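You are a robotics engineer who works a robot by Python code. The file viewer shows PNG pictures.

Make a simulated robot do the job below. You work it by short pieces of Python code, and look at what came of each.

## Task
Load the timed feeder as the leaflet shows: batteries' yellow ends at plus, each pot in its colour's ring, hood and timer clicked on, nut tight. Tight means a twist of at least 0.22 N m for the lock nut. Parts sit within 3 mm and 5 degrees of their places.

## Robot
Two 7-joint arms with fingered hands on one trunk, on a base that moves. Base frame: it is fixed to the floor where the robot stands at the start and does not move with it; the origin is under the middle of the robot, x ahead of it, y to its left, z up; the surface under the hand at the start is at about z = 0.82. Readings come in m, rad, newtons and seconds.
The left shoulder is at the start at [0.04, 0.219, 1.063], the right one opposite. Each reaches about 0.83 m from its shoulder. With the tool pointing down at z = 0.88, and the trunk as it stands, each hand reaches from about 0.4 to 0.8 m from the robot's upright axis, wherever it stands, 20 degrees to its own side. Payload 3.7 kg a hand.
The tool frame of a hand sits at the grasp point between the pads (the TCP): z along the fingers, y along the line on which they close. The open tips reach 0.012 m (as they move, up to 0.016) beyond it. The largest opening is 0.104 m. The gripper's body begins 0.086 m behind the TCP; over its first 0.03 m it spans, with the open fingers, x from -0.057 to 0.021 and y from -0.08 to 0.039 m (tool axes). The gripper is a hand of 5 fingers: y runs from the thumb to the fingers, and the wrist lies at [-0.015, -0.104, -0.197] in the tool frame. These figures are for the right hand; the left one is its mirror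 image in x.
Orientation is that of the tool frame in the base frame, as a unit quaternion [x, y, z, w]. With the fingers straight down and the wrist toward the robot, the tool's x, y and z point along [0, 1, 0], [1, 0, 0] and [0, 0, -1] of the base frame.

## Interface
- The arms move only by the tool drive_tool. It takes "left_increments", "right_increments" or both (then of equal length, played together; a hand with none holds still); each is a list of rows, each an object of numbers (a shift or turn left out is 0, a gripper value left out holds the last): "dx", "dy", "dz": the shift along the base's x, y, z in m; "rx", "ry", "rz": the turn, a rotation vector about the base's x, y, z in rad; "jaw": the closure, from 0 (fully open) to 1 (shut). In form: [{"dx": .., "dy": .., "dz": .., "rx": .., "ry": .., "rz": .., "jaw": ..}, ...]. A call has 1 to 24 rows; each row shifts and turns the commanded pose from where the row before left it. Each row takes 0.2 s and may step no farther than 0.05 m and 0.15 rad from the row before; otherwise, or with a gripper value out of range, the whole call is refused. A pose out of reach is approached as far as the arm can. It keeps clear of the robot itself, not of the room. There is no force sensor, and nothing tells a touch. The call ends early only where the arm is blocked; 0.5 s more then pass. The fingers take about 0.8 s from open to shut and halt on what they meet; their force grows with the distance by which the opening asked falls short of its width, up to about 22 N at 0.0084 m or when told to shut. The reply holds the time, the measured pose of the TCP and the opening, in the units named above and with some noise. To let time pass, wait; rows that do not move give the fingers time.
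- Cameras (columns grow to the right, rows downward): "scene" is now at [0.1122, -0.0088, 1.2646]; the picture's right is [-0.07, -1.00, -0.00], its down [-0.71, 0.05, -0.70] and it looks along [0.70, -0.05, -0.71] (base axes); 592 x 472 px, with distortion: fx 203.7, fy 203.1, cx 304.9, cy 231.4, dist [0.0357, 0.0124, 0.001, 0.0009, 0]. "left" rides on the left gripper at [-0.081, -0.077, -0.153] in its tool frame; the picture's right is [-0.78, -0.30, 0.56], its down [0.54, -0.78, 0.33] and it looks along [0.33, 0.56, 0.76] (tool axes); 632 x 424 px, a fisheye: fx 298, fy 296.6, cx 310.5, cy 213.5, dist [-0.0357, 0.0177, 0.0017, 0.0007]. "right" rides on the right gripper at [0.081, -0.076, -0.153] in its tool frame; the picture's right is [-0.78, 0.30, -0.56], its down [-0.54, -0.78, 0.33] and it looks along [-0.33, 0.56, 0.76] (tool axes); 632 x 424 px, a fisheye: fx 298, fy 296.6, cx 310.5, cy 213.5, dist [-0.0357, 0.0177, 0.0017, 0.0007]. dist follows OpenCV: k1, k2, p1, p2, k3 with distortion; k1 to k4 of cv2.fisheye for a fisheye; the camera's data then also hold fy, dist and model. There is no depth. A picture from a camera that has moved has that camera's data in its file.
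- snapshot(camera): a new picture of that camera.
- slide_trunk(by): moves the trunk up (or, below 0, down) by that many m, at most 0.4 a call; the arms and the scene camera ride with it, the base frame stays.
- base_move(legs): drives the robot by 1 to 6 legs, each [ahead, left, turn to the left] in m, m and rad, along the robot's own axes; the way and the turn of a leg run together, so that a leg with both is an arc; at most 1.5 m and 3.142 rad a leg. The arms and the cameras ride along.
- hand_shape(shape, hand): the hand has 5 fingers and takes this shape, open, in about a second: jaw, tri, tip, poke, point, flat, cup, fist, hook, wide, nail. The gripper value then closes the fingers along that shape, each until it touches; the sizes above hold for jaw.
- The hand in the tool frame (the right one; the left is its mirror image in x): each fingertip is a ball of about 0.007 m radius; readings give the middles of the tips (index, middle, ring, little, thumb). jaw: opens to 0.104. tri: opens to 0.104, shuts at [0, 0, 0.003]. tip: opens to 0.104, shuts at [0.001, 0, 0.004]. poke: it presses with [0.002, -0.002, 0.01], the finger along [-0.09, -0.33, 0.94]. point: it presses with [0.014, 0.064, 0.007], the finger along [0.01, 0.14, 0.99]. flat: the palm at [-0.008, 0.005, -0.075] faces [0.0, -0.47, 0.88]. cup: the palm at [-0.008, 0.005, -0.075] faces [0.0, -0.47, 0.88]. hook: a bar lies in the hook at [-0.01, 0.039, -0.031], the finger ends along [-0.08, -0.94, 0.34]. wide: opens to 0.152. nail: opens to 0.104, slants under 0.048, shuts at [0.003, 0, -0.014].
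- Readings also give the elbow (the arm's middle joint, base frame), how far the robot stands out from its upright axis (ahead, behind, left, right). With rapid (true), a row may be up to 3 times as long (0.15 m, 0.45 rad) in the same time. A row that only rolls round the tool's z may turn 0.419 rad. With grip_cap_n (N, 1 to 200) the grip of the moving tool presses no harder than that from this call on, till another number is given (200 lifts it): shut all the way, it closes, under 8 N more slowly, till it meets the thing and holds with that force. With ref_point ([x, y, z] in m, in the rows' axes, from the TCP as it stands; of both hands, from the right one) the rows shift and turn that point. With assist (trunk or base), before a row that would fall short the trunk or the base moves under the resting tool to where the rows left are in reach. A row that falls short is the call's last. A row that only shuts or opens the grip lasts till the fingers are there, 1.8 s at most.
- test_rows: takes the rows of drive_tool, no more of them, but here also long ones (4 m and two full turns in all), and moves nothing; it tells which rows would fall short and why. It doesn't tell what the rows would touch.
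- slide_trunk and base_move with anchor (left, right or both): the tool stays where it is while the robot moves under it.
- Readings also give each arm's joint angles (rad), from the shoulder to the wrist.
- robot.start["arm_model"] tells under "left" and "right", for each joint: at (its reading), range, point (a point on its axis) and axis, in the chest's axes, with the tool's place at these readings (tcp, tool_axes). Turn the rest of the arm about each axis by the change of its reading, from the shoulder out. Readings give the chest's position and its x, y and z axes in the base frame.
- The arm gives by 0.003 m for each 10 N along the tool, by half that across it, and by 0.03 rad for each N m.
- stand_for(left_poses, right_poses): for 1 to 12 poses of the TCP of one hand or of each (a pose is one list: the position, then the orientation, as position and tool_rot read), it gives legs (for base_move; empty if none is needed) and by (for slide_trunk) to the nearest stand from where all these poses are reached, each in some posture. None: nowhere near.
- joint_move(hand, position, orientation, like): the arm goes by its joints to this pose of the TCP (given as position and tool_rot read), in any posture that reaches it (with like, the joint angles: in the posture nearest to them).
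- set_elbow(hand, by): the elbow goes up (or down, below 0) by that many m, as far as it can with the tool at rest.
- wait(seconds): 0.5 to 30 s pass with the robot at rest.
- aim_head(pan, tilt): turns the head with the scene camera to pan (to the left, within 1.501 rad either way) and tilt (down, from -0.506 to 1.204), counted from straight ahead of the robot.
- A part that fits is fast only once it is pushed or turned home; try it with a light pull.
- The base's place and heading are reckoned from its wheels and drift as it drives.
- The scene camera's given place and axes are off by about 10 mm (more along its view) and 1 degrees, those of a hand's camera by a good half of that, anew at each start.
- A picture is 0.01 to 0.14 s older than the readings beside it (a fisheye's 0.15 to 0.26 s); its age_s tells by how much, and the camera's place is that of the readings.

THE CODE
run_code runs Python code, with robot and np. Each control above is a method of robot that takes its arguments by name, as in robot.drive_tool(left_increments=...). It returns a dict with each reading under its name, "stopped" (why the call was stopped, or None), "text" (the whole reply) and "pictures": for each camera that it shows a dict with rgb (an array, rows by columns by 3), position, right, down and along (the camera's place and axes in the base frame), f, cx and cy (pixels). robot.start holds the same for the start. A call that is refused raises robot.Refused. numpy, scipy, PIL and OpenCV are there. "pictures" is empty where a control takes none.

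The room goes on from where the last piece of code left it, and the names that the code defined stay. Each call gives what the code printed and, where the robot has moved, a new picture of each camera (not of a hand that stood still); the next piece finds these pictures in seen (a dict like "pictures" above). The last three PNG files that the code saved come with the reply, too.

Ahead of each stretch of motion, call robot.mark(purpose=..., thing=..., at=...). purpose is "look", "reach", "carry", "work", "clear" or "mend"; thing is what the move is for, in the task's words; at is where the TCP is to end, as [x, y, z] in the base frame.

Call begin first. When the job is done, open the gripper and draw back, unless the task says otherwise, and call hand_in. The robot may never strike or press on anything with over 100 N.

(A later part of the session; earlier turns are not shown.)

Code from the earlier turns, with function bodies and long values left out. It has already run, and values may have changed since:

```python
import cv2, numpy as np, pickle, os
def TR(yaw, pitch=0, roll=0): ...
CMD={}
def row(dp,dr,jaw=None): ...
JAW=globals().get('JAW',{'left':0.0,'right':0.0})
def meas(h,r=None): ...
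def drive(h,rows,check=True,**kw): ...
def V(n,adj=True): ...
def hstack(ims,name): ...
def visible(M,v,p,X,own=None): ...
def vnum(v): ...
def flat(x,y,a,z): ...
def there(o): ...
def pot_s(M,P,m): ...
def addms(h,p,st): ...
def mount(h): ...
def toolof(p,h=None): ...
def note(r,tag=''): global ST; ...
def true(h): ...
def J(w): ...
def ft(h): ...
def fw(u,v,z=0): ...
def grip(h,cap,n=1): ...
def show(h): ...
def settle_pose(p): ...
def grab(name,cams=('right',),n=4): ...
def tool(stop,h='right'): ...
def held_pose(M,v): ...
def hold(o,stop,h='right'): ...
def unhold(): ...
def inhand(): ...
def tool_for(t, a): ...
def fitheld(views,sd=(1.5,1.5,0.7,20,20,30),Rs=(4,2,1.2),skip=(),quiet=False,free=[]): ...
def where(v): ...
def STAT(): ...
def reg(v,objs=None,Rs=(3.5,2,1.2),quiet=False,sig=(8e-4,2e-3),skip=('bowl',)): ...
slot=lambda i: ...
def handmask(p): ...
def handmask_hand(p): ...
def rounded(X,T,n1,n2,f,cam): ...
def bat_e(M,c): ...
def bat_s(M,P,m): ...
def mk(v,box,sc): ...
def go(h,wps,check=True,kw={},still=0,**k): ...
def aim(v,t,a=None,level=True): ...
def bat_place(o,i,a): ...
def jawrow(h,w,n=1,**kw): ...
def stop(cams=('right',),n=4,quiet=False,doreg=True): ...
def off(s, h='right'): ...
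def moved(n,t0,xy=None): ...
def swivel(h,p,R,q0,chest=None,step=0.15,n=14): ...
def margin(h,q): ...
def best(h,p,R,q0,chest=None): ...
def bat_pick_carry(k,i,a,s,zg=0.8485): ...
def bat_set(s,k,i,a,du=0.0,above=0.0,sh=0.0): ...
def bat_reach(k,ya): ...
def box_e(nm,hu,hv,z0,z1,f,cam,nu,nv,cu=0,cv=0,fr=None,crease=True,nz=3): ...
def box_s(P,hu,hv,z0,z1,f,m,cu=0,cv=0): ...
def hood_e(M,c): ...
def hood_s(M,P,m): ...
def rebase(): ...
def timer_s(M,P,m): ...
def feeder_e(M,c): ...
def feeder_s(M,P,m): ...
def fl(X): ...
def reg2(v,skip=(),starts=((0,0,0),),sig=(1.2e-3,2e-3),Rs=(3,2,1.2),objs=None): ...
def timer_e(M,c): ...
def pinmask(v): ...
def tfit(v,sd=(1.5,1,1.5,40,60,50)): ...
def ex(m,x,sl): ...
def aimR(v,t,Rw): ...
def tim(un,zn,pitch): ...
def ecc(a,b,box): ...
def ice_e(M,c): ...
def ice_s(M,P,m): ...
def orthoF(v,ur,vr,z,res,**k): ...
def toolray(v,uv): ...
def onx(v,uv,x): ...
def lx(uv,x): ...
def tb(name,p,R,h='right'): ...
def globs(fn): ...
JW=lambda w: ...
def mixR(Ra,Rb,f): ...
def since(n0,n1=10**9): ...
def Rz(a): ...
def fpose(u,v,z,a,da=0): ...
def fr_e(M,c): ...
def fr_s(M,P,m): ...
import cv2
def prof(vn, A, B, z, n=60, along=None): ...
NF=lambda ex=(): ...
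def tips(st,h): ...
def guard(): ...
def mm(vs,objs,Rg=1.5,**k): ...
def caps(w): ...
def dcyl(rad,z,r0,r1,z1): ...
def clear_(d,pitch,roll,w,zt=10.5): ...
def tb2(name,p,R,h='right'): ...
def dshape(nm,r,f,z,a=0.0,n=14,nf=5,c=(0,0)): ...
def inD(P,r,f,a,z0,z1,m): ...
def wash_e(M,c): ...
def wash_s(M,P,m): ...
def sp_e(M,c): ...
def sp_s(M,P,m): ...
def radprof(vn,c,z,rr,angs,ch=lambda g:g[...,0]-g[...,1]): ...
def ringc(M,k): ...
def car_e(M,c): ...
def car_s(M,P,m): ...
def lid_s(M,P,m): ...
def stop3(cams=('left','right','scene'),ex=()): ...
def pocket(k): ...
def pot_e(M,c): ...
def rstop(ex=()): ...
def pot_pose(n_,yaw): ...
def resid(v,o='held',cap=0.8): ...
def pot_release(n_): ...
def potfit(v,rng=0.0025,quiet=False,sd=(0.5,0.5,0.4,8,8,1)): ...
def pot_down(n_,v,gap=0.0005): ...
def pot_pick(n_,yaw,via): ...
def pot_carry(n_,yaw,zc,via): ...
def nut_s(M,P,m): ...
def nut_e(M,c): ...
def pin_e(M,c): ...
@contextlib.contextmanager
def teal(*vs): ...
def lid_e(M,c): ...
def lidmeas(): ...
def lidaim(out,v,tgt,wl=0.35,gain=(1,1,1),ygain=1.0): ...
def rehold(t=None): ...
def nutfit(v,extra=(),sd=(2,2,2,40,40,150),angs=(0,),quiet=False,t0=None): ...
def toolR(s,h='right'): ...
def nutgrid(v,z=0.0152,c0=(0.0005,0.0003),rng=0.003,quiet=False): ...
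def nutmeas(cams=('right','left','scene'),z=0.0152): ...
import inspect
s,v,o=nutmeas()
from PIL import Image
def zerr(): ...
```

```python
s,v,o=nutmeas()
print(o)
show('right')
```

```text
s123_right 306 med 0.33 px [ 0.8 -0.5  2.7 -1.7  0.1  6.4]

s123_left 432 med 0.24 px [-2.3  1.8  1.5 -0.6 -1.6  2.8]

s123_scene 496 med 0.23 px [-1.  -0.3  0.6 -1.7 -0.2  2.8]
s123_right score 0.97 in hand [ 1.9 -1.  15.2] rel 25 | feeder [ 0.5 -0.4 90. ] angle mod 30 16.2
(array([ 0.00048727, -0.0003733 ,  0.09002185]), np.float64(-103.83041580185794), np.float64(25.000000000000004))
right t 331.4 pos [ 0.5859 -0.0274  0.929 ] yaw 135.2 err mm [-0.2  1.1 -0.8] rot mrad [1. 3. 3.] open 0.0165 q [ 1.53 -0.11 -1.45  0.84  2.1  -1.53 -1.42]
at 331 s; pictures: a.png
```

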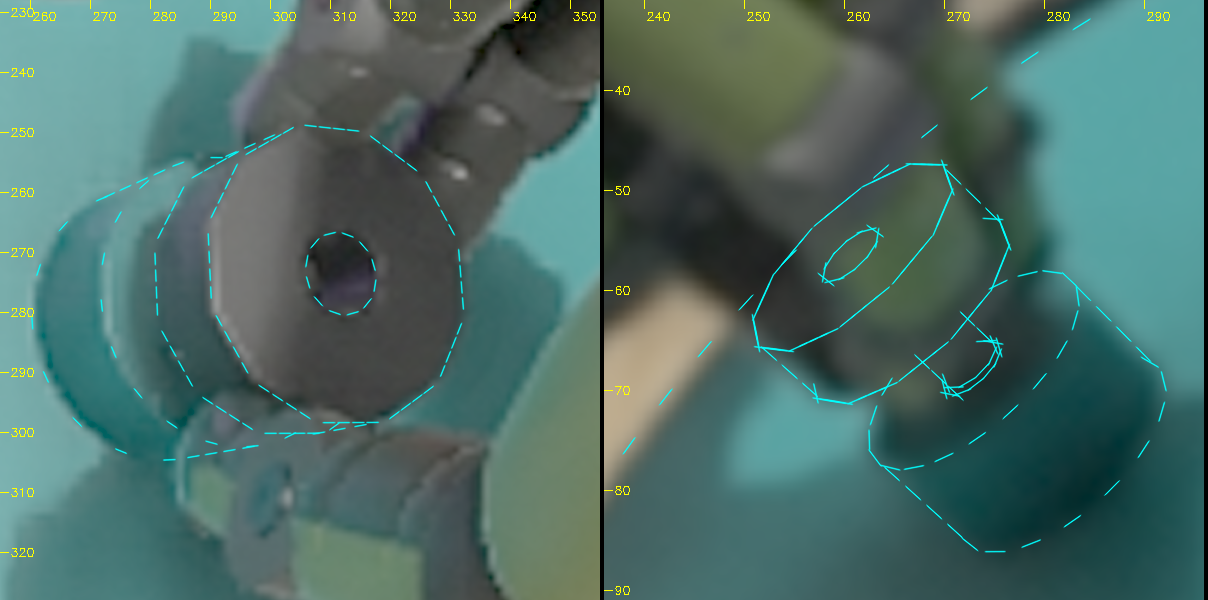

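```python
drive('right',[row([0,0,-0.001],[0,0,0]),row([0,0,-0.001],[0,0,0]),row([0,0,0],[0,0,0]),row([0,0,0],[0,0,0])],check=False)
ft('right')
s,v,o=nutmeas()
show('right')
```

```text
right t 332.3 pos [ 0.586  -0.0274  0.9287] yaw 135.2 err mm [-0.1  1.1  0.9] rot mrad [4. 2. 3.] open 0.0165 q [ 1.53 -0.11 -1.45  0.83  2.1  -1.53 -1.42]
tips [[8.7, 15.3, 4.0], [-9.9, 14.1, 3.0], [-24.6, -4.3, -65.8], [-35.9, -6.4, -70.1], [0.5, -21.1, 4.0]]

s124_right 306 med 0.31 px [ 0.5 -0.2  1.9 -2.8 -0.4  7.2]

s124_left 425 med 0.25 px [-2.4  1.6  2.   0.5 -1.9  2.2]

s124_scene 496 med 0.24 px [-1.  -0.2  0.8 -1.9 -0.1  3. ]
s124_right score 0.99 in hand [ 1.7 -0.7 15.2] rel 27 | feeder [ 0.1  0.1 88.8] angle mod 30 18.2
right t 332.3 pos [ 0.586  -0.0274  0.9287] yaw 135.2 err mm [-0.1  1.1  0.9] rot mrad [4. 2. 3.] open 0.0165 q [ 1.53 -0.11 -1.45  0.83  2.1  -1.53 -1.42]
at 332 s; pictures: scene, a.png
```

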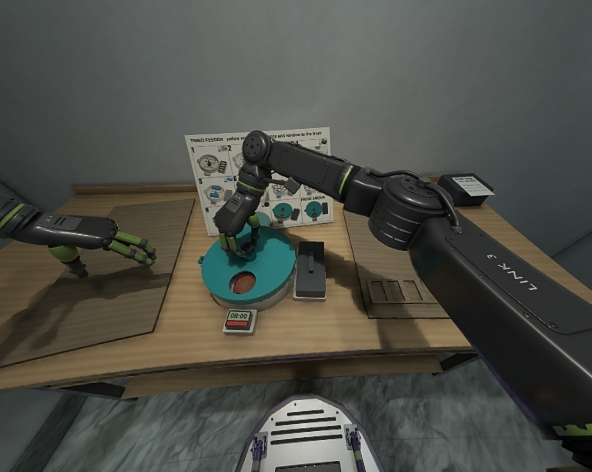

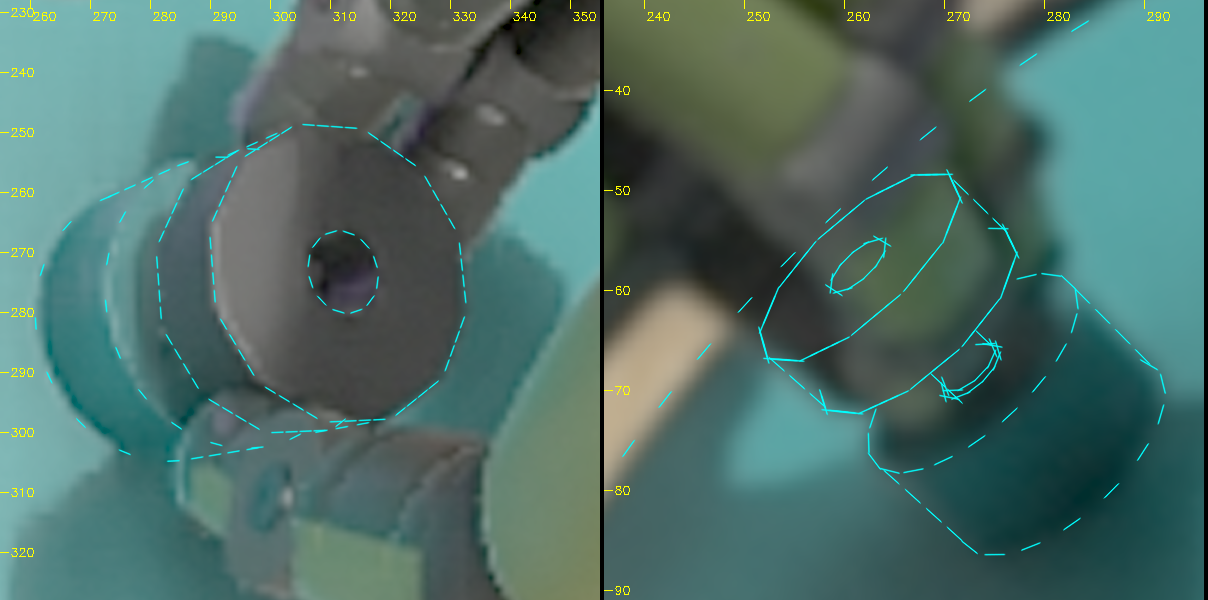

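```python
drive('right',[row([0,0,-0.0015],[0,0,0]),row([0,0,0],[0,0,0]),row([0,0,0],[0,0,0])],check=False)
ft('right')
s,v,o=nutmeas()
show('right')
```

```text
right t 333.0 pos [ 0.5859 -0.0274  0.9285] yaw 135.2 err mm [-0.2  1.1  2.2] rot mrad [4. 2. 3.] open 0.0166 q [ 1.53 -0.11 -1.45  0.84  2.1  -1.53 -1.42]
tips [[8.7, 15.3, 4.0], [-9.9, 14.1, 3.0], [-24.6, -4.3, -65.8], [-35.9, -6.4, -70.1], [0.5, -21.1, 4.0]]

s125_right 300 med 0.32 px [ 0.7 -0.2  1.8 -0.  -0.4  6.9]

s125_left 431 med 0.25 px [-2.4  1.6  1.7 -0.1 -2.   2.7]

s125_scene 498 med 0.24 px [-1.  -0.4  0.8 -1.7 -0.2  3.1]
s125_right score 0.99 in hand [ 1.5 -0.6 15.2] rel 26 | feeder [ 0.2  0.2 88.5] angle mod 30 17.2
right t 333.0 pos [ 0.5859 -0.0274  0.9285] yaw 135.2 err mm [-0.2  1.1  2.2] rot mrad [4. 2. 3.] open 0.0166 q [ 1.53 -0.11 -1.45  0.84  2.1  -1.53 -1.42]
at 333 s; pictures: scene, a.png
```

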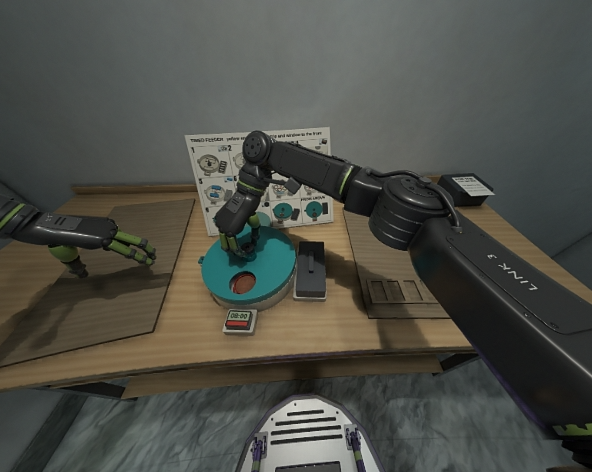

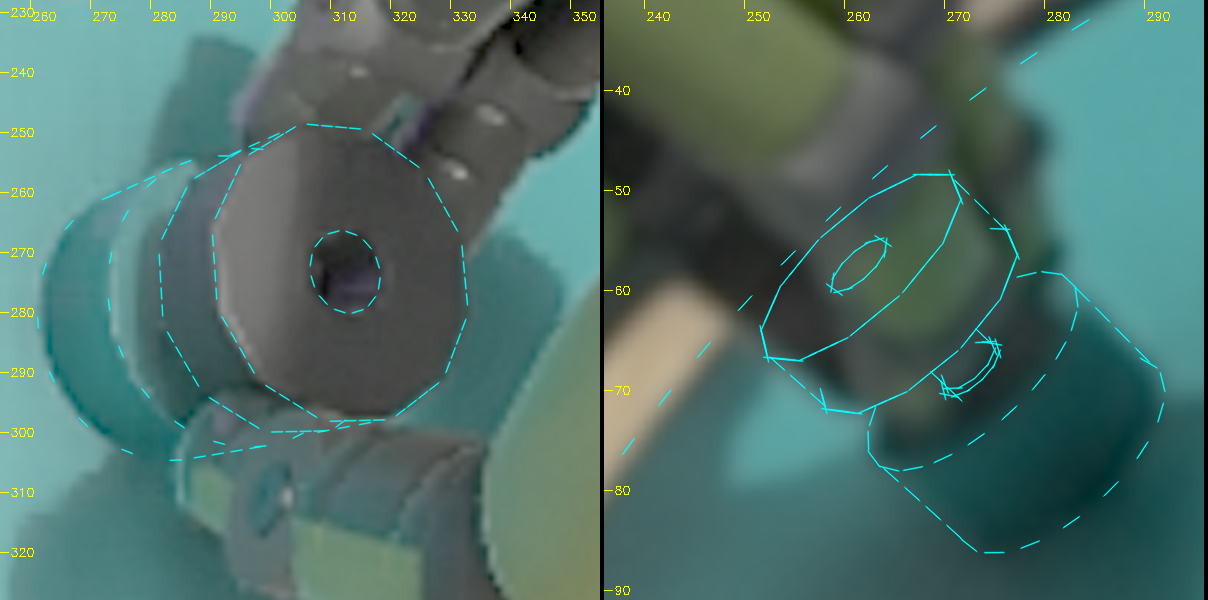

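```python
from scipy.spatial.transform import Rotation as Rot_
def twist(dyaw,dz,hand_xy=(0.0016,-0.0005),dxy=(0,0),step=8.0,still=2,**kw):
    p,Rr=CMD['right']; p=p.copy()
    ax=p+Rr.apply([hand_xy[0],hand_xy[1],0])
    n=max(1,int(np.ceil(abs(dyaw)/step)))
    rows=[]; prev=p.copy()
    for i in range(1,n+1):
        f=i/n
        Ri=Rot_.from_euler('z',np.radians(dyaw*f))*Rr
        pi=ax+np.array([dxy[0],dxy[1],dz])*f-Ri.apply([hand_xy[0],hand_xy[1],0])
        rows.append(row(pi-prev,[0,0,np.radians(dyaw/n)])); prev=pi
    rows+= [row([0,0,0],[0,0,0]) for _ in range(still)]
    return drive('right',rows,**kw)
twist(-60,-0.0004)
ft('right')
s,v,o=nutmeas()
show('right')
```

```text
right t 335.1 pos [ 0.587  -0.0279  0.9306] yaw 75.4 err mm [0.  2.1 4.7] rot mrad [ 4. -1.  7.] open 0.0175 q [ 1.72  0.19 -1.74  1.52  1.73 -0.78 -0.01]
tips [[8.7, 15.3, 4.0], [-9.9, 14.1, 3.0], [-24.6, -4.3, -65.8], [-35.9, -6.4, -70.1], [0.7, -20.9, 4.1]]

s126_right 308 med 0.30 px [-0.6 -0.3  0.7 -2.5  0.3 -4.7]

s126_left 423 med 0.24 px [-2.5  1.9  1.5 -0.7 -0.9  2.2]

s126_scene 501 med 0.25 px [-1.  -0.2  0.5 -1.9 -0.3  3.7]
s126_right score 0.94 in hand [ 1.4 -0.2 15.2] rel 26 | feeder [ 0.1  0.6 88.5] angle mod 30 16.7
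right t 335.1 pos [ 0.587  -0.0279  0.9306] yaw 75.4 err mm [0.  2.1 4.7] rot mrad [ 4. -1.  7.] open 0.0175 q [ 1.72  0.19 -1.74  1.52  1.73 -0.78 -0.01]
at 335 s; pictures: scene, right, a.png
```

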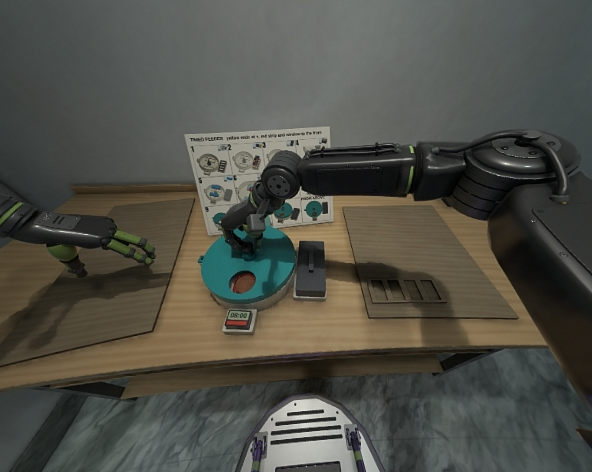

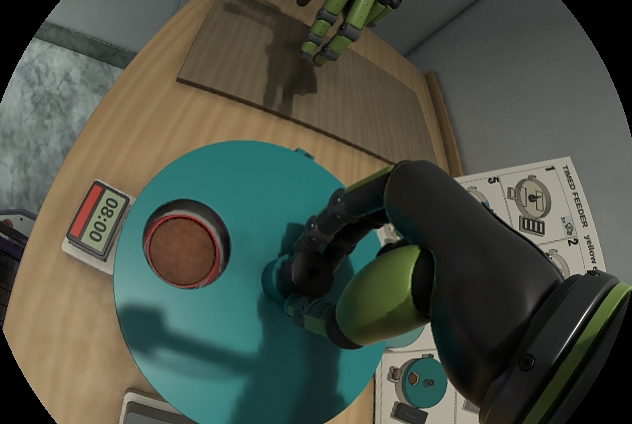

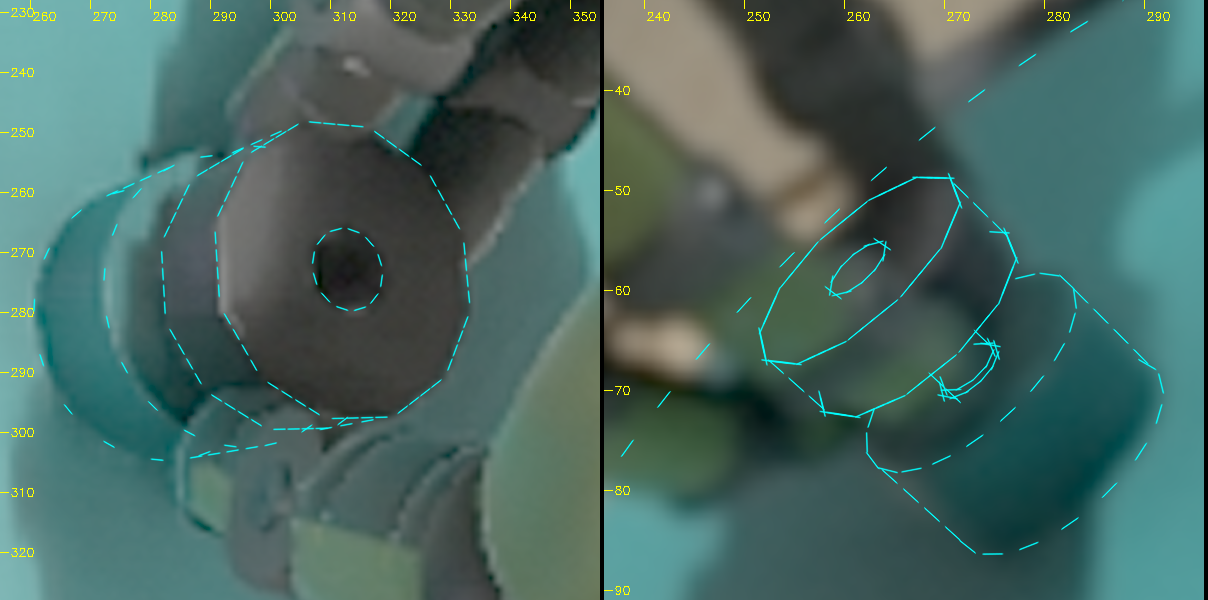

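```python
twist(-45,+0.0012,dxy=(0,0.0005))
ft('right')
s,v,o=nutmeas()
show('right')
```

```text
right t 336.8 pos [ 0.5867 -0.03    0.9292] yaw 30.0 err mm [0.2 0.7 2.1] rot mrad [ 5. -3. -0.] open 0.0175 q [ 1.9   0.07 -1.91  1.71  1.2  -0.95  1.33]
tips [[8.7, 15.3, 4.0], [-9.9, 14.1, 3.0], [-24.6, -4.3, -65.8], [-35.9, -6.4, -70.1], [-0.3, -21.0, 3.7]]

s127_right 378 med 0.37 px [-1.2 -0.  -0.3 -0.1 -2.7  5.7]

s127_left 412 med 0.25 px [-2.5  1.6  1.5  0.3 -1.4  3.2]

s127_scene 473 med 0.24 px [-0.9 -0.1  0.3 -1.9 -0.3  3.4]
s127_right score 1.03 in hand [ 1.4 -0.5 15.2] rel 29 | feeder [ 0.7  1.1 87.2] angle mod 30 4.9
right t 336.8 pos [ 0.5867 -0.03    0.9292] yaw 30.0 err mm [0.2 0.7 2.1] rot mrad [ 5. -3. -0.] open 0.0175 q [ 1.9   0.07 -1.91  1.71  1.2  -0.95  1.33]
at 337 s; pictures: scene, right, a.png
```

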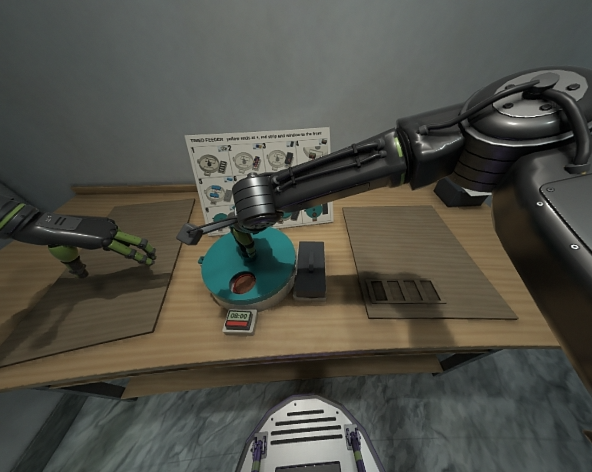

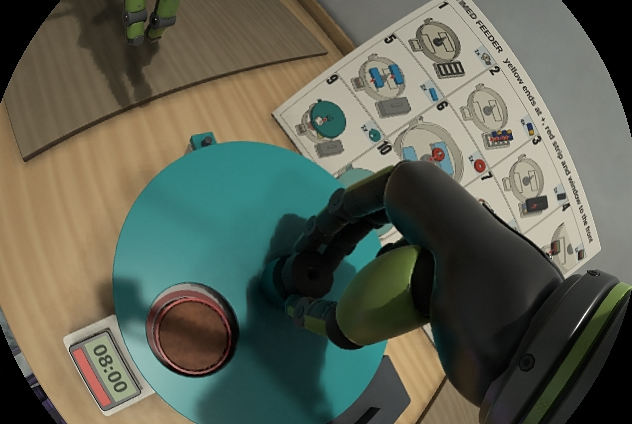

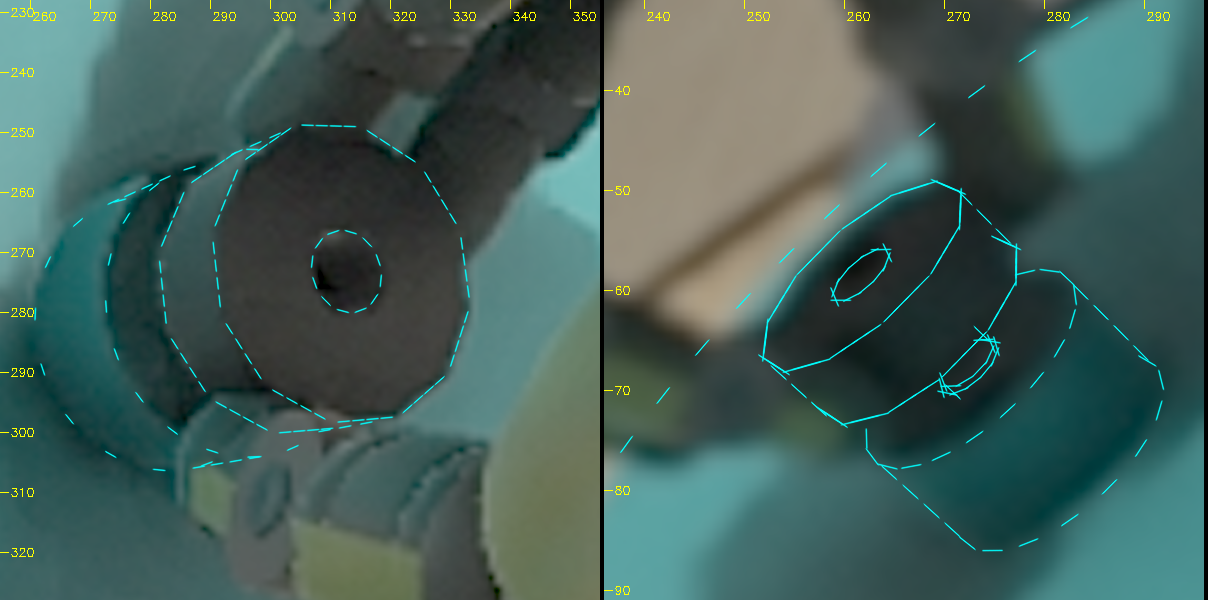

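```python
twist(-45,-0.0004)
ft('right')
s,v,o=nutmeas()
show('right')
```

```text
right t 338.5 pos [ 0.5859 -0.031   0.9283] yaw -15.1 err mm [0.5 0.2 1.6] rot mrad [ 3. -8. -2.] open 0.0175 q [ 1.73 -0.13 -1.72  1.53  1.12 -1.63  1.93]
tips [[8.7, 15.3, 4.0], [-9.3, 14.6, 3.2], [-24.6, -4.3, -65.8], [-35.9, -6.4, -70.1], [-1.1, -20.9, 3.2]]

s128_right 206 med 0.33 px [ 0.4  0.8  1.5  0.2  1.  -3.3]

s128_left 414 med 0.26 px [-1.8  2.   1.4  0.2 -2.7  2.2]

s128_scene 472 med 0.23 px [-0.8 -0.4  0.7 -1.2 -0.1  2.8]
s128_right score 0.98 in hand [ 1.2 -0.6 15.2] rel 28 | feeder [ 0.5  0.5 88. ] angle mod 30 18.3
right t 338.5 pos [ 0.5859 -0.031   0.9283] yaw -15.1 err mm [0.5 0.2 1.6] rot mrad [ 3. -8. -2.] open 0.0175 q [ 1.73 -0.13 -1.72  1.53  1.12 -1.63  1.93]
at 339 s; pictures: scene, right, a.png
```

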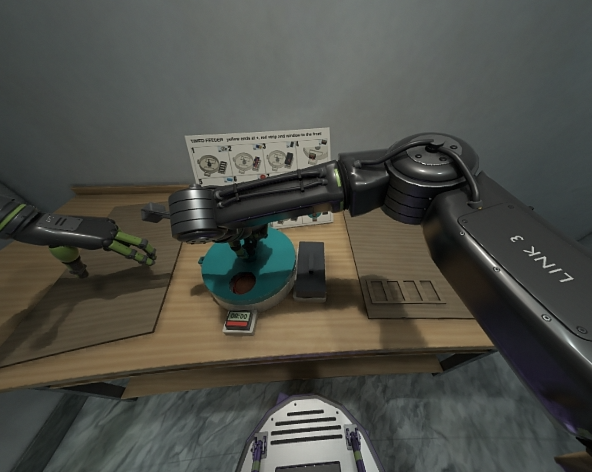

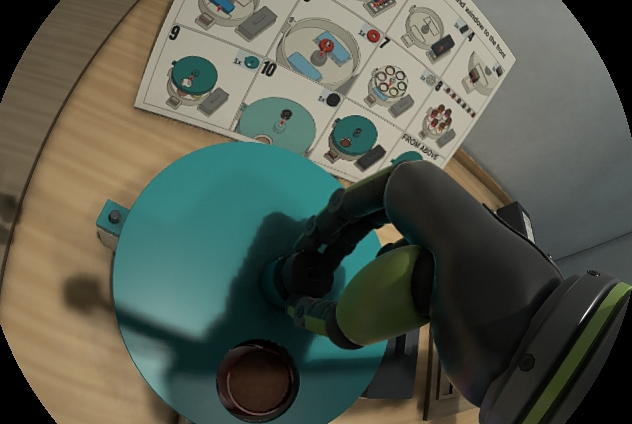

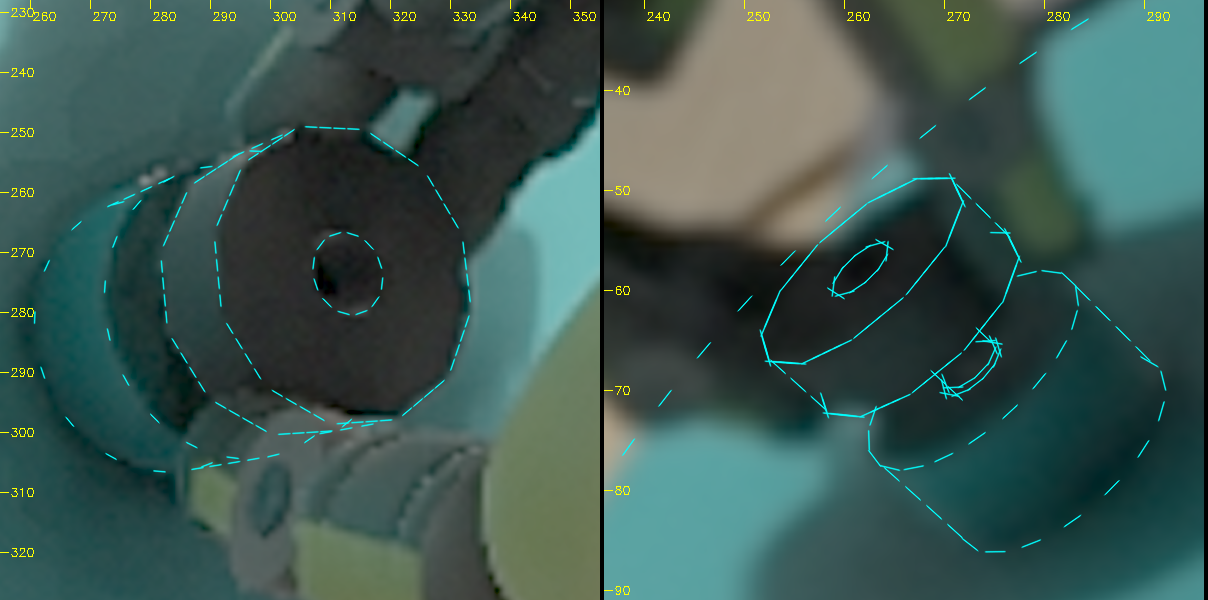

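```python
jawrow('right',0.043)
ft('right')
twist(150,0.0,step=8.4)
ft('right')
s,v,o=nutmeas()
show('right')
```

```text
tips [[8.6, 29.8, 3.9], [-9.6, 28.7, 3.2], [-25.4, -7.6, -56.2], [-36.0, -9.0, -61.6], [0.6, -30.5, 3.0]]
right t 344.3 pos [ 0.5853 -0.0269  0.9271] yaw 135.2 err mm [-0.8  1.1  0.4] rot mrad [3. 3. 3.] open 0.0447 q [ 1.52 -0.11 -1.44  0.84  2.08 -1.53 -1.41]
tips [[8.6, 29.8, 3.9], [-9.6, 28.7, 3.2], [-24.6, -7.6, -54.8], [-36.0, -9.0, -61.6], [0.6, -30.5, 3.0]]

s129_right 313 med 0.34 px [ 0.8  0.2  1.3 -0.5  0.7  8.7]

s129_left 419 med 0.24 px [-2.6  2.4  1.6  0.  -1.4  3.8]

s129_scene 498 med 0.24 px [-1.  -0.1  0.5 -1.8 -0.2  3.1]
s129_right score 1.03 in hand [ 0.8 -1.4 15.2] rel 26 | feeder [ 0.3  1.2 86.4] angle mod 30 17.3
right t 344.3 pos [ 0.5853 -0.0269  0.9271] yaw 135.2 err mm [-0.8  1.1  0.4] rot mrad [3. 3. 3.] open 0.0447 q [ 1.52 -0.11 -1.44  0.84  2.08 -1.53 -1.41]
at 344 s; pictures: scene, right, a.png
```

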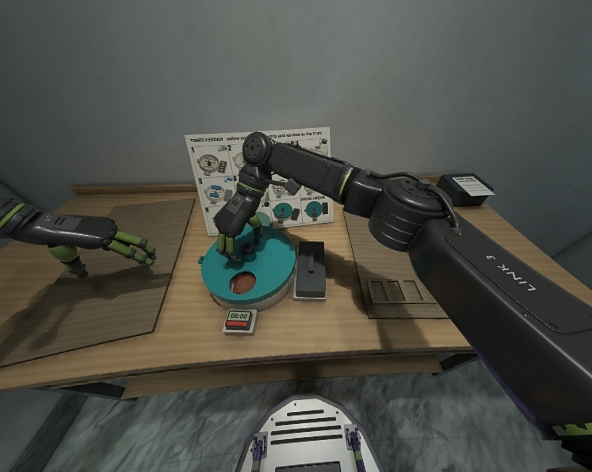

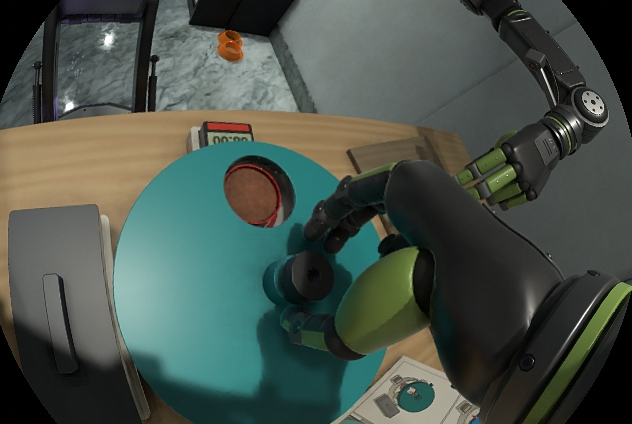

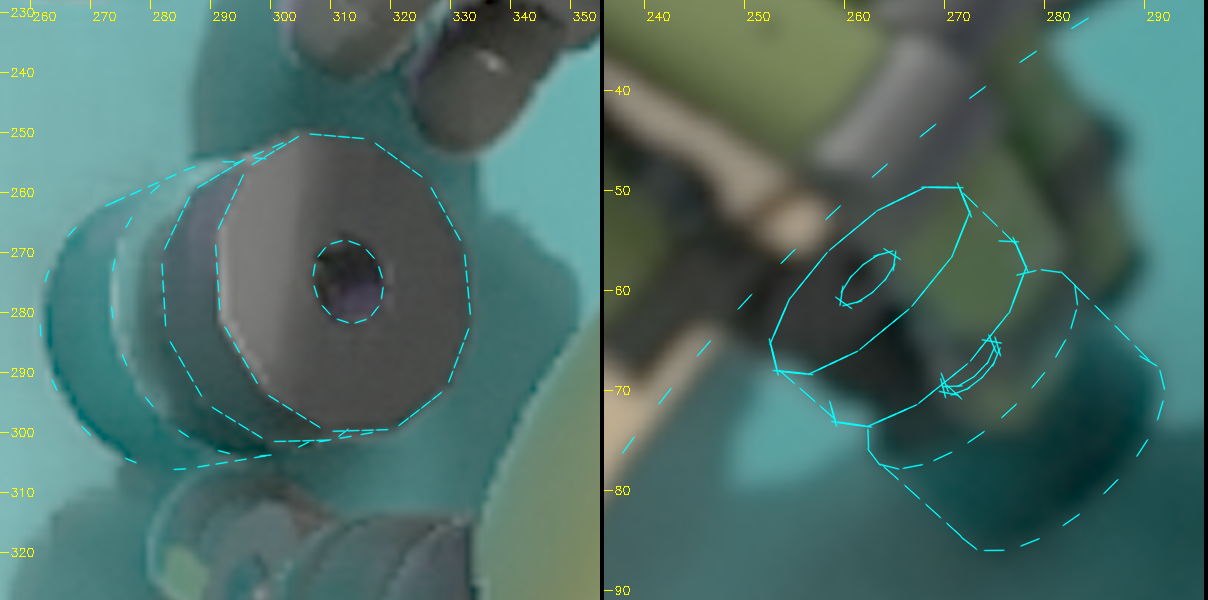

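```python
grip('right',14)
twist(-150,-0.0012,step=8.4)
ft('right')
s,v,o=nutmeas()
show('right')
```

```text
right t 345.6 pos [ 0.5841 -0.026   0.9281] yaw 135.2 err mm [-2.   2.   1.4] rot mrad [3. 3. 3.] open 0.0274 q [ 1.52 -0.11 -1.44  0.84  2.08 -1.53 -1.41]
tips [[8.7, 20.8, 3.7], [-9.9, 15.5, 3.8], [-24.6, -7.6, -54.8], [-36.0, -9.0, -61.6], [0.6, -25.2, 3.3]]
right t 349.7 pos [ 0.5862 -0.0316  0.9272] yaw -15.0 err mm [ 0.8 -0.4  1.7] rot mrad [  3. -10.   1.] open 0.0233 q [ 1.66 -0.12 -1.67  1.53  1.05 -1.68  1.9 ]
tips [[10.1, 17.4, 3.9], [-8.4, 15.4, 3.8], [-24.8, -4.0, -65.4], [-36.9, -5.1, -70.4], [1.3, -22.3, 2.7]]

s130_right 206 med 0.27 px [-0.1  0.3  0.4  0.2  0.8  0.6]

s130_left 413 med 0.23 px [-1.9  2.8  1.1  0.7 -2.   2.5]

s130_scene 464 med 0.24 px [-0.9 -0.6  0.9 -0.4  0.1  2. ]
s130_right score 1.05 in hand [ 0.8 -0.3 15.2] rel 2 | feeder [ 1.3 -0.4 85.6] angle mod 30 22.7
right t 349.7 pos [ 0.5862 -0.0316  0.9272] yaw -15.0 err mm [ 0.8 -0.4  1.7] rot mrad [  3. -10.   1.] open 0.0233 q [ 1.66 -0.12 -1.67  1.53  1.05 -1.68  1.9 ]
at 350 s; pictures: scene, right, a.png
```

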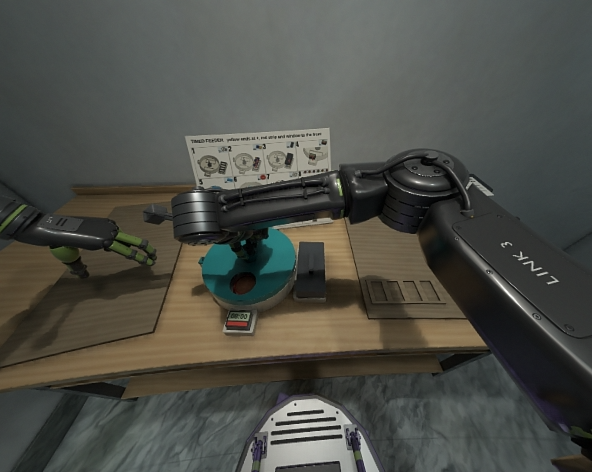

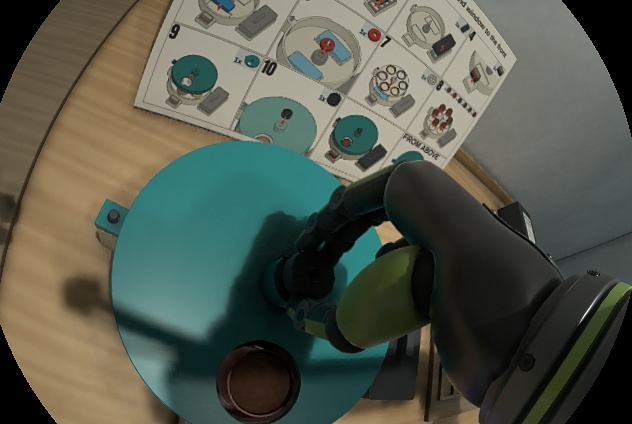

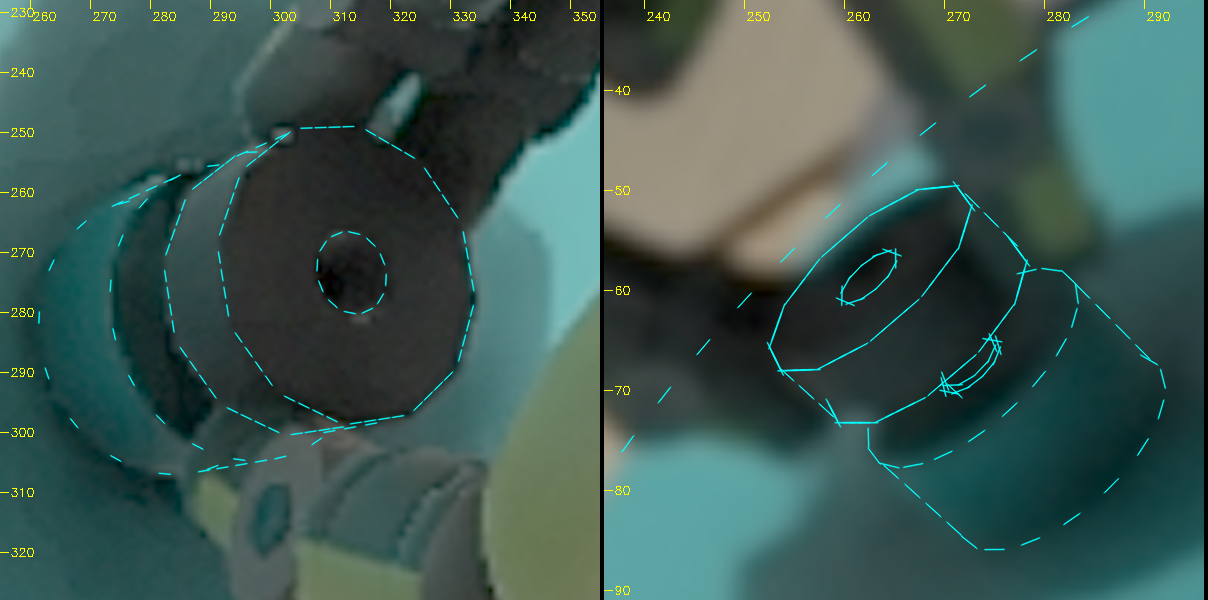

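```python
jawrow('right',0.043)
twist(150,0.0,step=8.4,dxy=(0.0,-0.0003))
ft('right')
s,v,o=nutmeas()
show('right')
def cr(v,box,sc,g=0.45):
    im=V(v)['rgb'][box[1]:box[3],box[0]:box[2]].astype(np.float32)
    if im.max()>1.5: im=im/255
    im=np.clip(im,0,1)**g
    return cv2.resize((im*255).astype(np.uint8),None,fx=sc,fy=sc,interpolation=cv2.INTER_CUBIC)
import cv2
Image.fromarray(np.hstack([cr('s129_right',(255,238,345,318),7),cr(v,(255,238,345,318),7)])).save('/tmp/b.png')
```

```text
right t 355.3 pos [ 0.5851 -0.0272  0.9256] yaw 135.4 err mm [-1.   1.1  0.1] rot mrad [2. 1. 7.] open 0.0436 q [ 1.52 -0.1  -1.45  0.84  2.09 -1.53 -1.42]
tips [[9.5, 27.7, 3.6], [-8.8, 29.7, 4.4], [-24.9, -6.3, -54.9], [-36.1, -8.3, -62.4], [0.5, -29.9, 3.3]]

s131_right 311 med 0.32 px [ 0.7 -0.1  0.8 -0.7  3.3  4.1]

s131_left 418 med 0.25 px [-2.4  3.1  1.2  1.  -2.   3. ]

s131_scene 499 med 0.23 px [-1.  -0.3  0.5 -1.5 -0.5  3.1]
s131_right score 0.92 in hand [ 0.  -0.2 15.2] rel 25 | feeder [ 0.1  2.2 84.5] angle mod 30 16.2
right t 355.3 pos [ 0.5851 -0.0272  0.9256] yaw 135.4 err mm [-1.   1.1  0.1] rot mrad [2. 1. 7.] open 0.0436 q [ 1.52 -0.1  -1.45  0.84  2.09 -1.53 -1.42]
at 355 s; pictures: scene, right, a.png, b.png
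```

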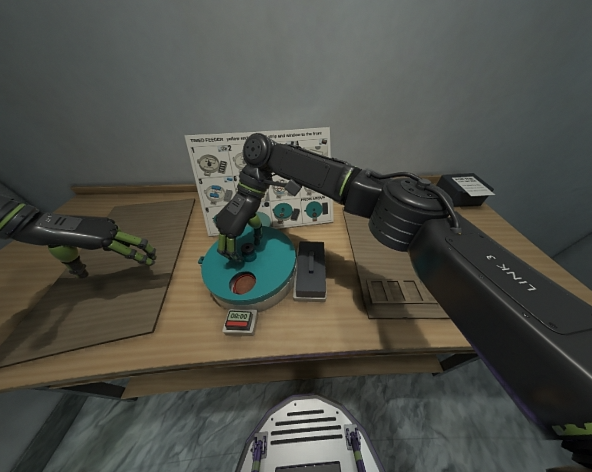

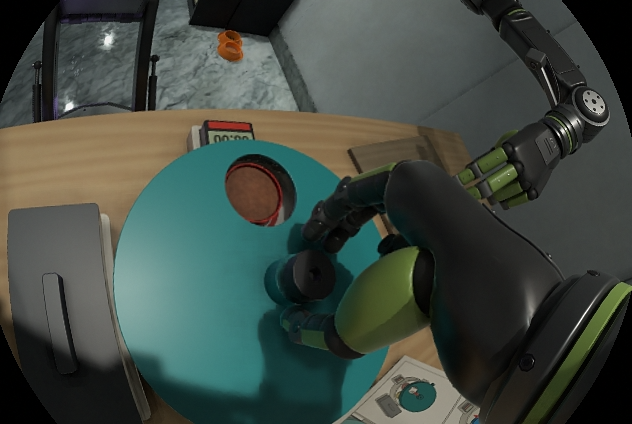

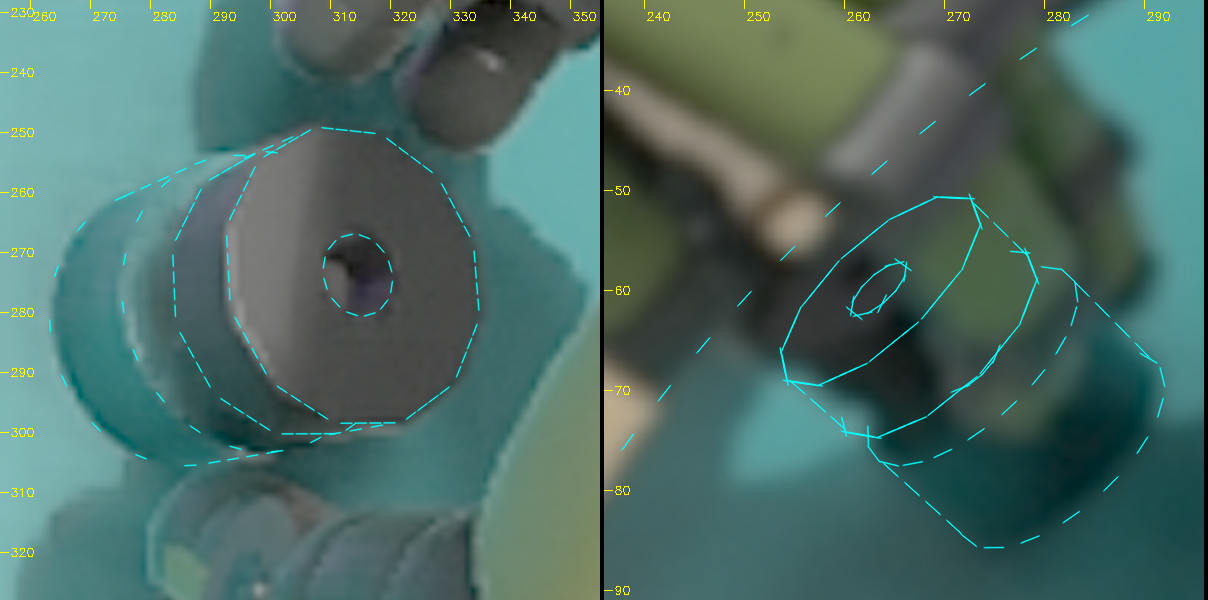

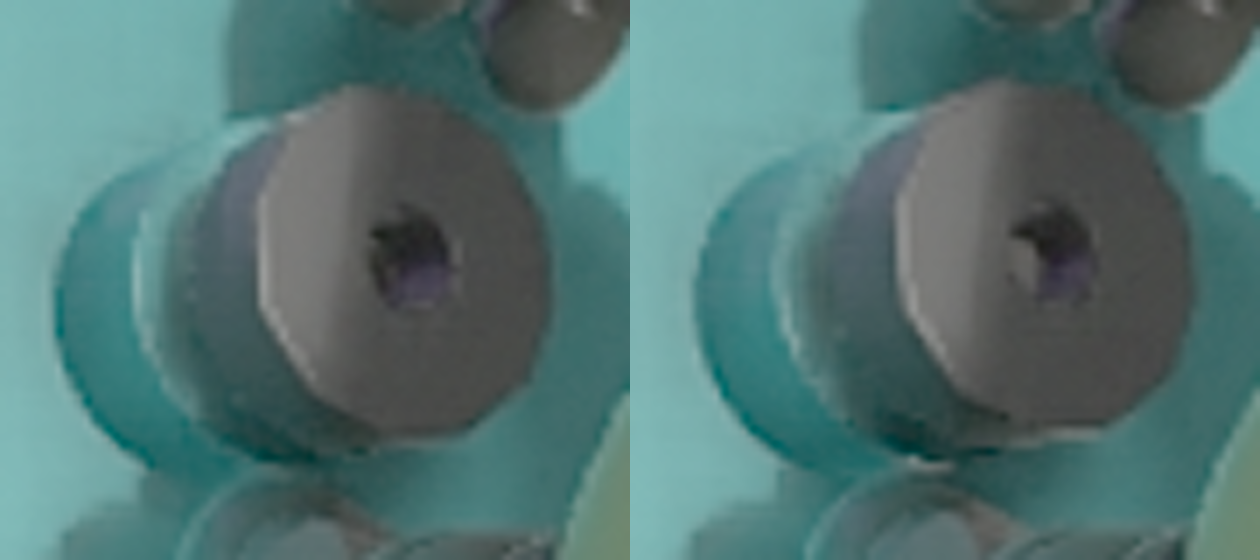

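```python
Image.fromarray(np.hstack([cr(x+'_left',(240,35,300,95),7,0.5) for x in ('s127','s128','s130')])).save('/tmp/b.png')
for x in ['s122','s123','s124','s125','s126','s127','s128','s129','s130','s131']:
    vv=x+'_right'
    import io,contextlib
    with contextlib.redirect_stdout(io.StringIO()):
        o=nutgrid(vv,z=0.0152)
    top=np.array(o[0])+[0,0,0.0153]
    c=fl(np.array(V(vv)['position']))
    d=(c-top)/(c-top)[2]
    t=-np.dot(top[:2]-[0.0001,0.0003],d[:2])/np.dot(d[:2],d[:2])
    q=top+t*d
    print(x,np.round(top*1000,1),'on axis:',np.round(q*1000,1),'bottom %.1f'%(q[2]*1000-15.3))
```

```text
s122 [ -0.2   0.5 108.3] on axis: [-1.000e-01  3.000e-01  1.086e+02] bottom 93.3
s123 [  0.5  -0.4 105.3] on axis: [  0.4   0.3 104.4] bottom 89.1
s124 [1.000e-01 1.000e-01 1.041e+02] on axis: [1.000e-01 3.000e-01 1.038e+02] bottom 88.5
s125 [  0.2   0.2 103.8] on axis: [  0.2   0.3 103.6] bottom 88.3
s126 [1.000e-01 6.000e-01 1.038e+02] on axis: [ -0.    0.5 104.1] bottom 88.8
s127 [  0.7   1.1 102.5] on axis: [  0.3   1.2 103.1] bottom 87.8
s128 [  0.5   0.5 103.3] on axis: [  0.5   0.6 103.4] bottom 88.1
s129 [  0.3   1.2 101.7] on axis: [  0.3   0.3 102.9] bottom 87.6
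s130 [  1.3  -0.4 100.9] on axis: [  0.7   0.7 102.6] bottom 87.3
s131 [ 0.1  2.2 99.8] on axis: [  0.2   0.3 102.4] bottom 87.1
at 355 s; pictures: b.png
```

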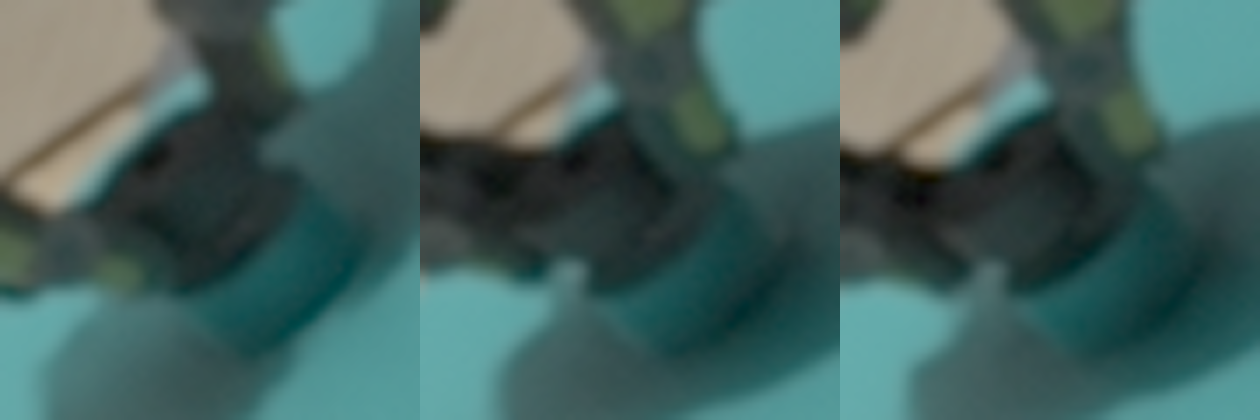

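```python
am=robot.start['arm_model']['right']
try:
    print([ (j['range']) for j in am['joints']])
except Exception as e:
    print(am)
for d in (15,30,45,-165,-180,-195):
    n=int(np.ceil(abs(d)/8.4))
    rows=[{'rz':float(np.radians(d/n))}]*n
    r=robot.test_rows(right_increments=rows[:24])
    print(d,135+d,r['text'][:300])
```

```text
{'at': [0.4496, 1.78128, 0.22899, 1.82876, 1.77692, -1.54584, 0.29915], 'range': [[-1.15192, 2.96706], [-0.40143, 2.56563], [-2.56563, 2.56563], [0.03491, 2.51327], [-2.86234, 2.86234], [-2.00713, 2.00713], [-3.00197, 3.00197]], 'point': [[0.0392, -0.1484, 0.0009], [0.0392, -0.2169, 0.0011], [0.0306, -0.3099, 0.0192], [0.026, -0.526, 0.0739], [0.1011, -0.5168, 0.1327], [0.2559, -0.4578, 0.2431], [0.289, -0.4579, 0.1992]], 'axis': [[0.0, -1.0, 0.0021], [-0.9003, -0.0009, -0.4352], [-0.0909, -0.9775, 0.1902], [-0.6189, 0.2051, 0.7582], [0.7775, 0.2966, 0.5545], [0.2354, -0.955, 0.1806], [0.6023, -0.0025, -0.7982]], 'slides': [False, False, False, False, False, False, False], 'tcp': [0.3605, -0.4434, 0.0459], 'tool_axes': [[-0.0002, 1.0, -0.0032], [1.0, 0.0002, 0.0006], [0.0006, -0.0032, -1.0]]}
15 150 every row is in reach
right fingertips at the last pose, as now bent (base frame): [[0.557, -0.021, 0.922], [0.565, -0.005, 0.922], [0.604, -0.009, 0.981], [0.61, 0.0, 0.988], [0.611, -0.043, 0.923]]
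30 165 right hand would fall short: row 4 (row 4: joint 2 at its end (1 is at the shoulder); short by 0.001 m and 0.105 rad; no clear posture reaches the last pose from here; it does with the base 0.1 m ahead and 0.0 to the left; it does with the tool turned by [0.14, -0.227, 0.0] rad about the base axes; 
45 180 right hand would fall short: row 4, 5, 6 (row 4: joint 2 at its end (1 is at the shoulder); short by 0.001 m and 0.105 rad; no clear posture reaches the last pose from here; it does with the base 0.1 m ahead and 0.0 to the left; it does with the tool turned by [0.0, -0.524, 0.0] rad about the base a
-165 -30 every row is in reach
right fingertips at the last pose, as now bent (base frame): [[0.614, -0.034, 0.922], [0.606, -0.05, 0.922], [0.567, -0.046, 0.981], [0.56, -0.055, 0.988], [0.559, -0.013, 0.923]]
-180 -45 every row is in reach
right fingertips at the last pose, as now bent (base frame): [[0.612, -0.041, 0.922], [0.6, -0.054, 0.922], [0.563, -0.04, 0.981], [0.554, -0.047, 0.988], [0.564, -0.006, 0.923]]
-195 -60 every row is in reach
right fingertips at the last pose, as now bent (base frame): [[0.607, -0.047, 0.922], [0.592, -0.057, 0.922], [0.56, -0.034, 0.981], [0.55, -0.039, 0.988], [0.57, -0.002, 0.923]]
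at 355 s; pictures: scene
```

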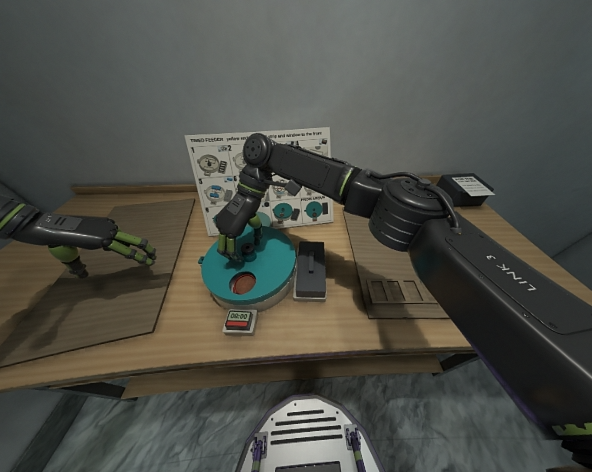

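```python
def nutz(vv):
    with contextlib.redirect_stdout(io.StringIO()):
        o=nutgrid(vv,z=0.0142)
    top=np.array(o[0])+[0,0,0.0153]
    c=fl(np.array(V(vv)['position']))
    d=(c-top)/(c-top)[2]
    t=-np.dot(top[:2]-[0.0001,0.0003],d[:2])/np.dot(d[:2],d[:2])
    q=top+t*d
    print(vv,'on axis:',np.round(q[:2]*1000,1),'bottom %.1f'%(q[2]*1000-15.3),'rel angle',round(float(o[2])),'abs',round(float(o[1])%30))
    return q[2]*1000-15.3
def look():
    with contextlib.redirect_stdout(io.StringIO()):
        s=stop3(cams=('right','left','scene'))
    z=nutz(s+'_right'); return s,z
grip('right',14)
twist(-165,-0.0003,step=8.4)
ft('right')
sa,za=look()
```

```text
right t 356.8 pos [ 0.5853 -0.027   0.9255] yaw 135.4 err mm [-0.8  1.3  0. ] rot mrad [-1.  2.  7.] open 0.0244 q [ 1.52 -0.11 -1.45  0.84  2.09 -1.52 -1.42]
tips [[8.8, 18.2, 4.3], [-8.2, 16.7, 3.3], [-25.1, -6.7, -55.8], [-37.1, -7.8, -62.5], [-0.4, -22.7, 3.1]]
right t 361.3 pos [ 0.5847 -0.0323  0.9248] yaw -30.0 err mm [-0.2 -0.8 -0.4] rot mrad [ 1. -2.  0.] open 0.023 q [ 1.66 -0.2  -1.66  1.4   1.12 -1.81  2.08]
tips [[9.5, 18.1, 3.4], [-9.0, 17.0, 3.7], [-24.8, -4.8, -66.2], [-37.6, -6.0, -69.4], [-0.5, -20.7, 2.6]]
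s132_right on axis: [0.8 0.5] bottom 86.7 rel angle 0 abs 6
at 361 s; pictures: scene, right
```

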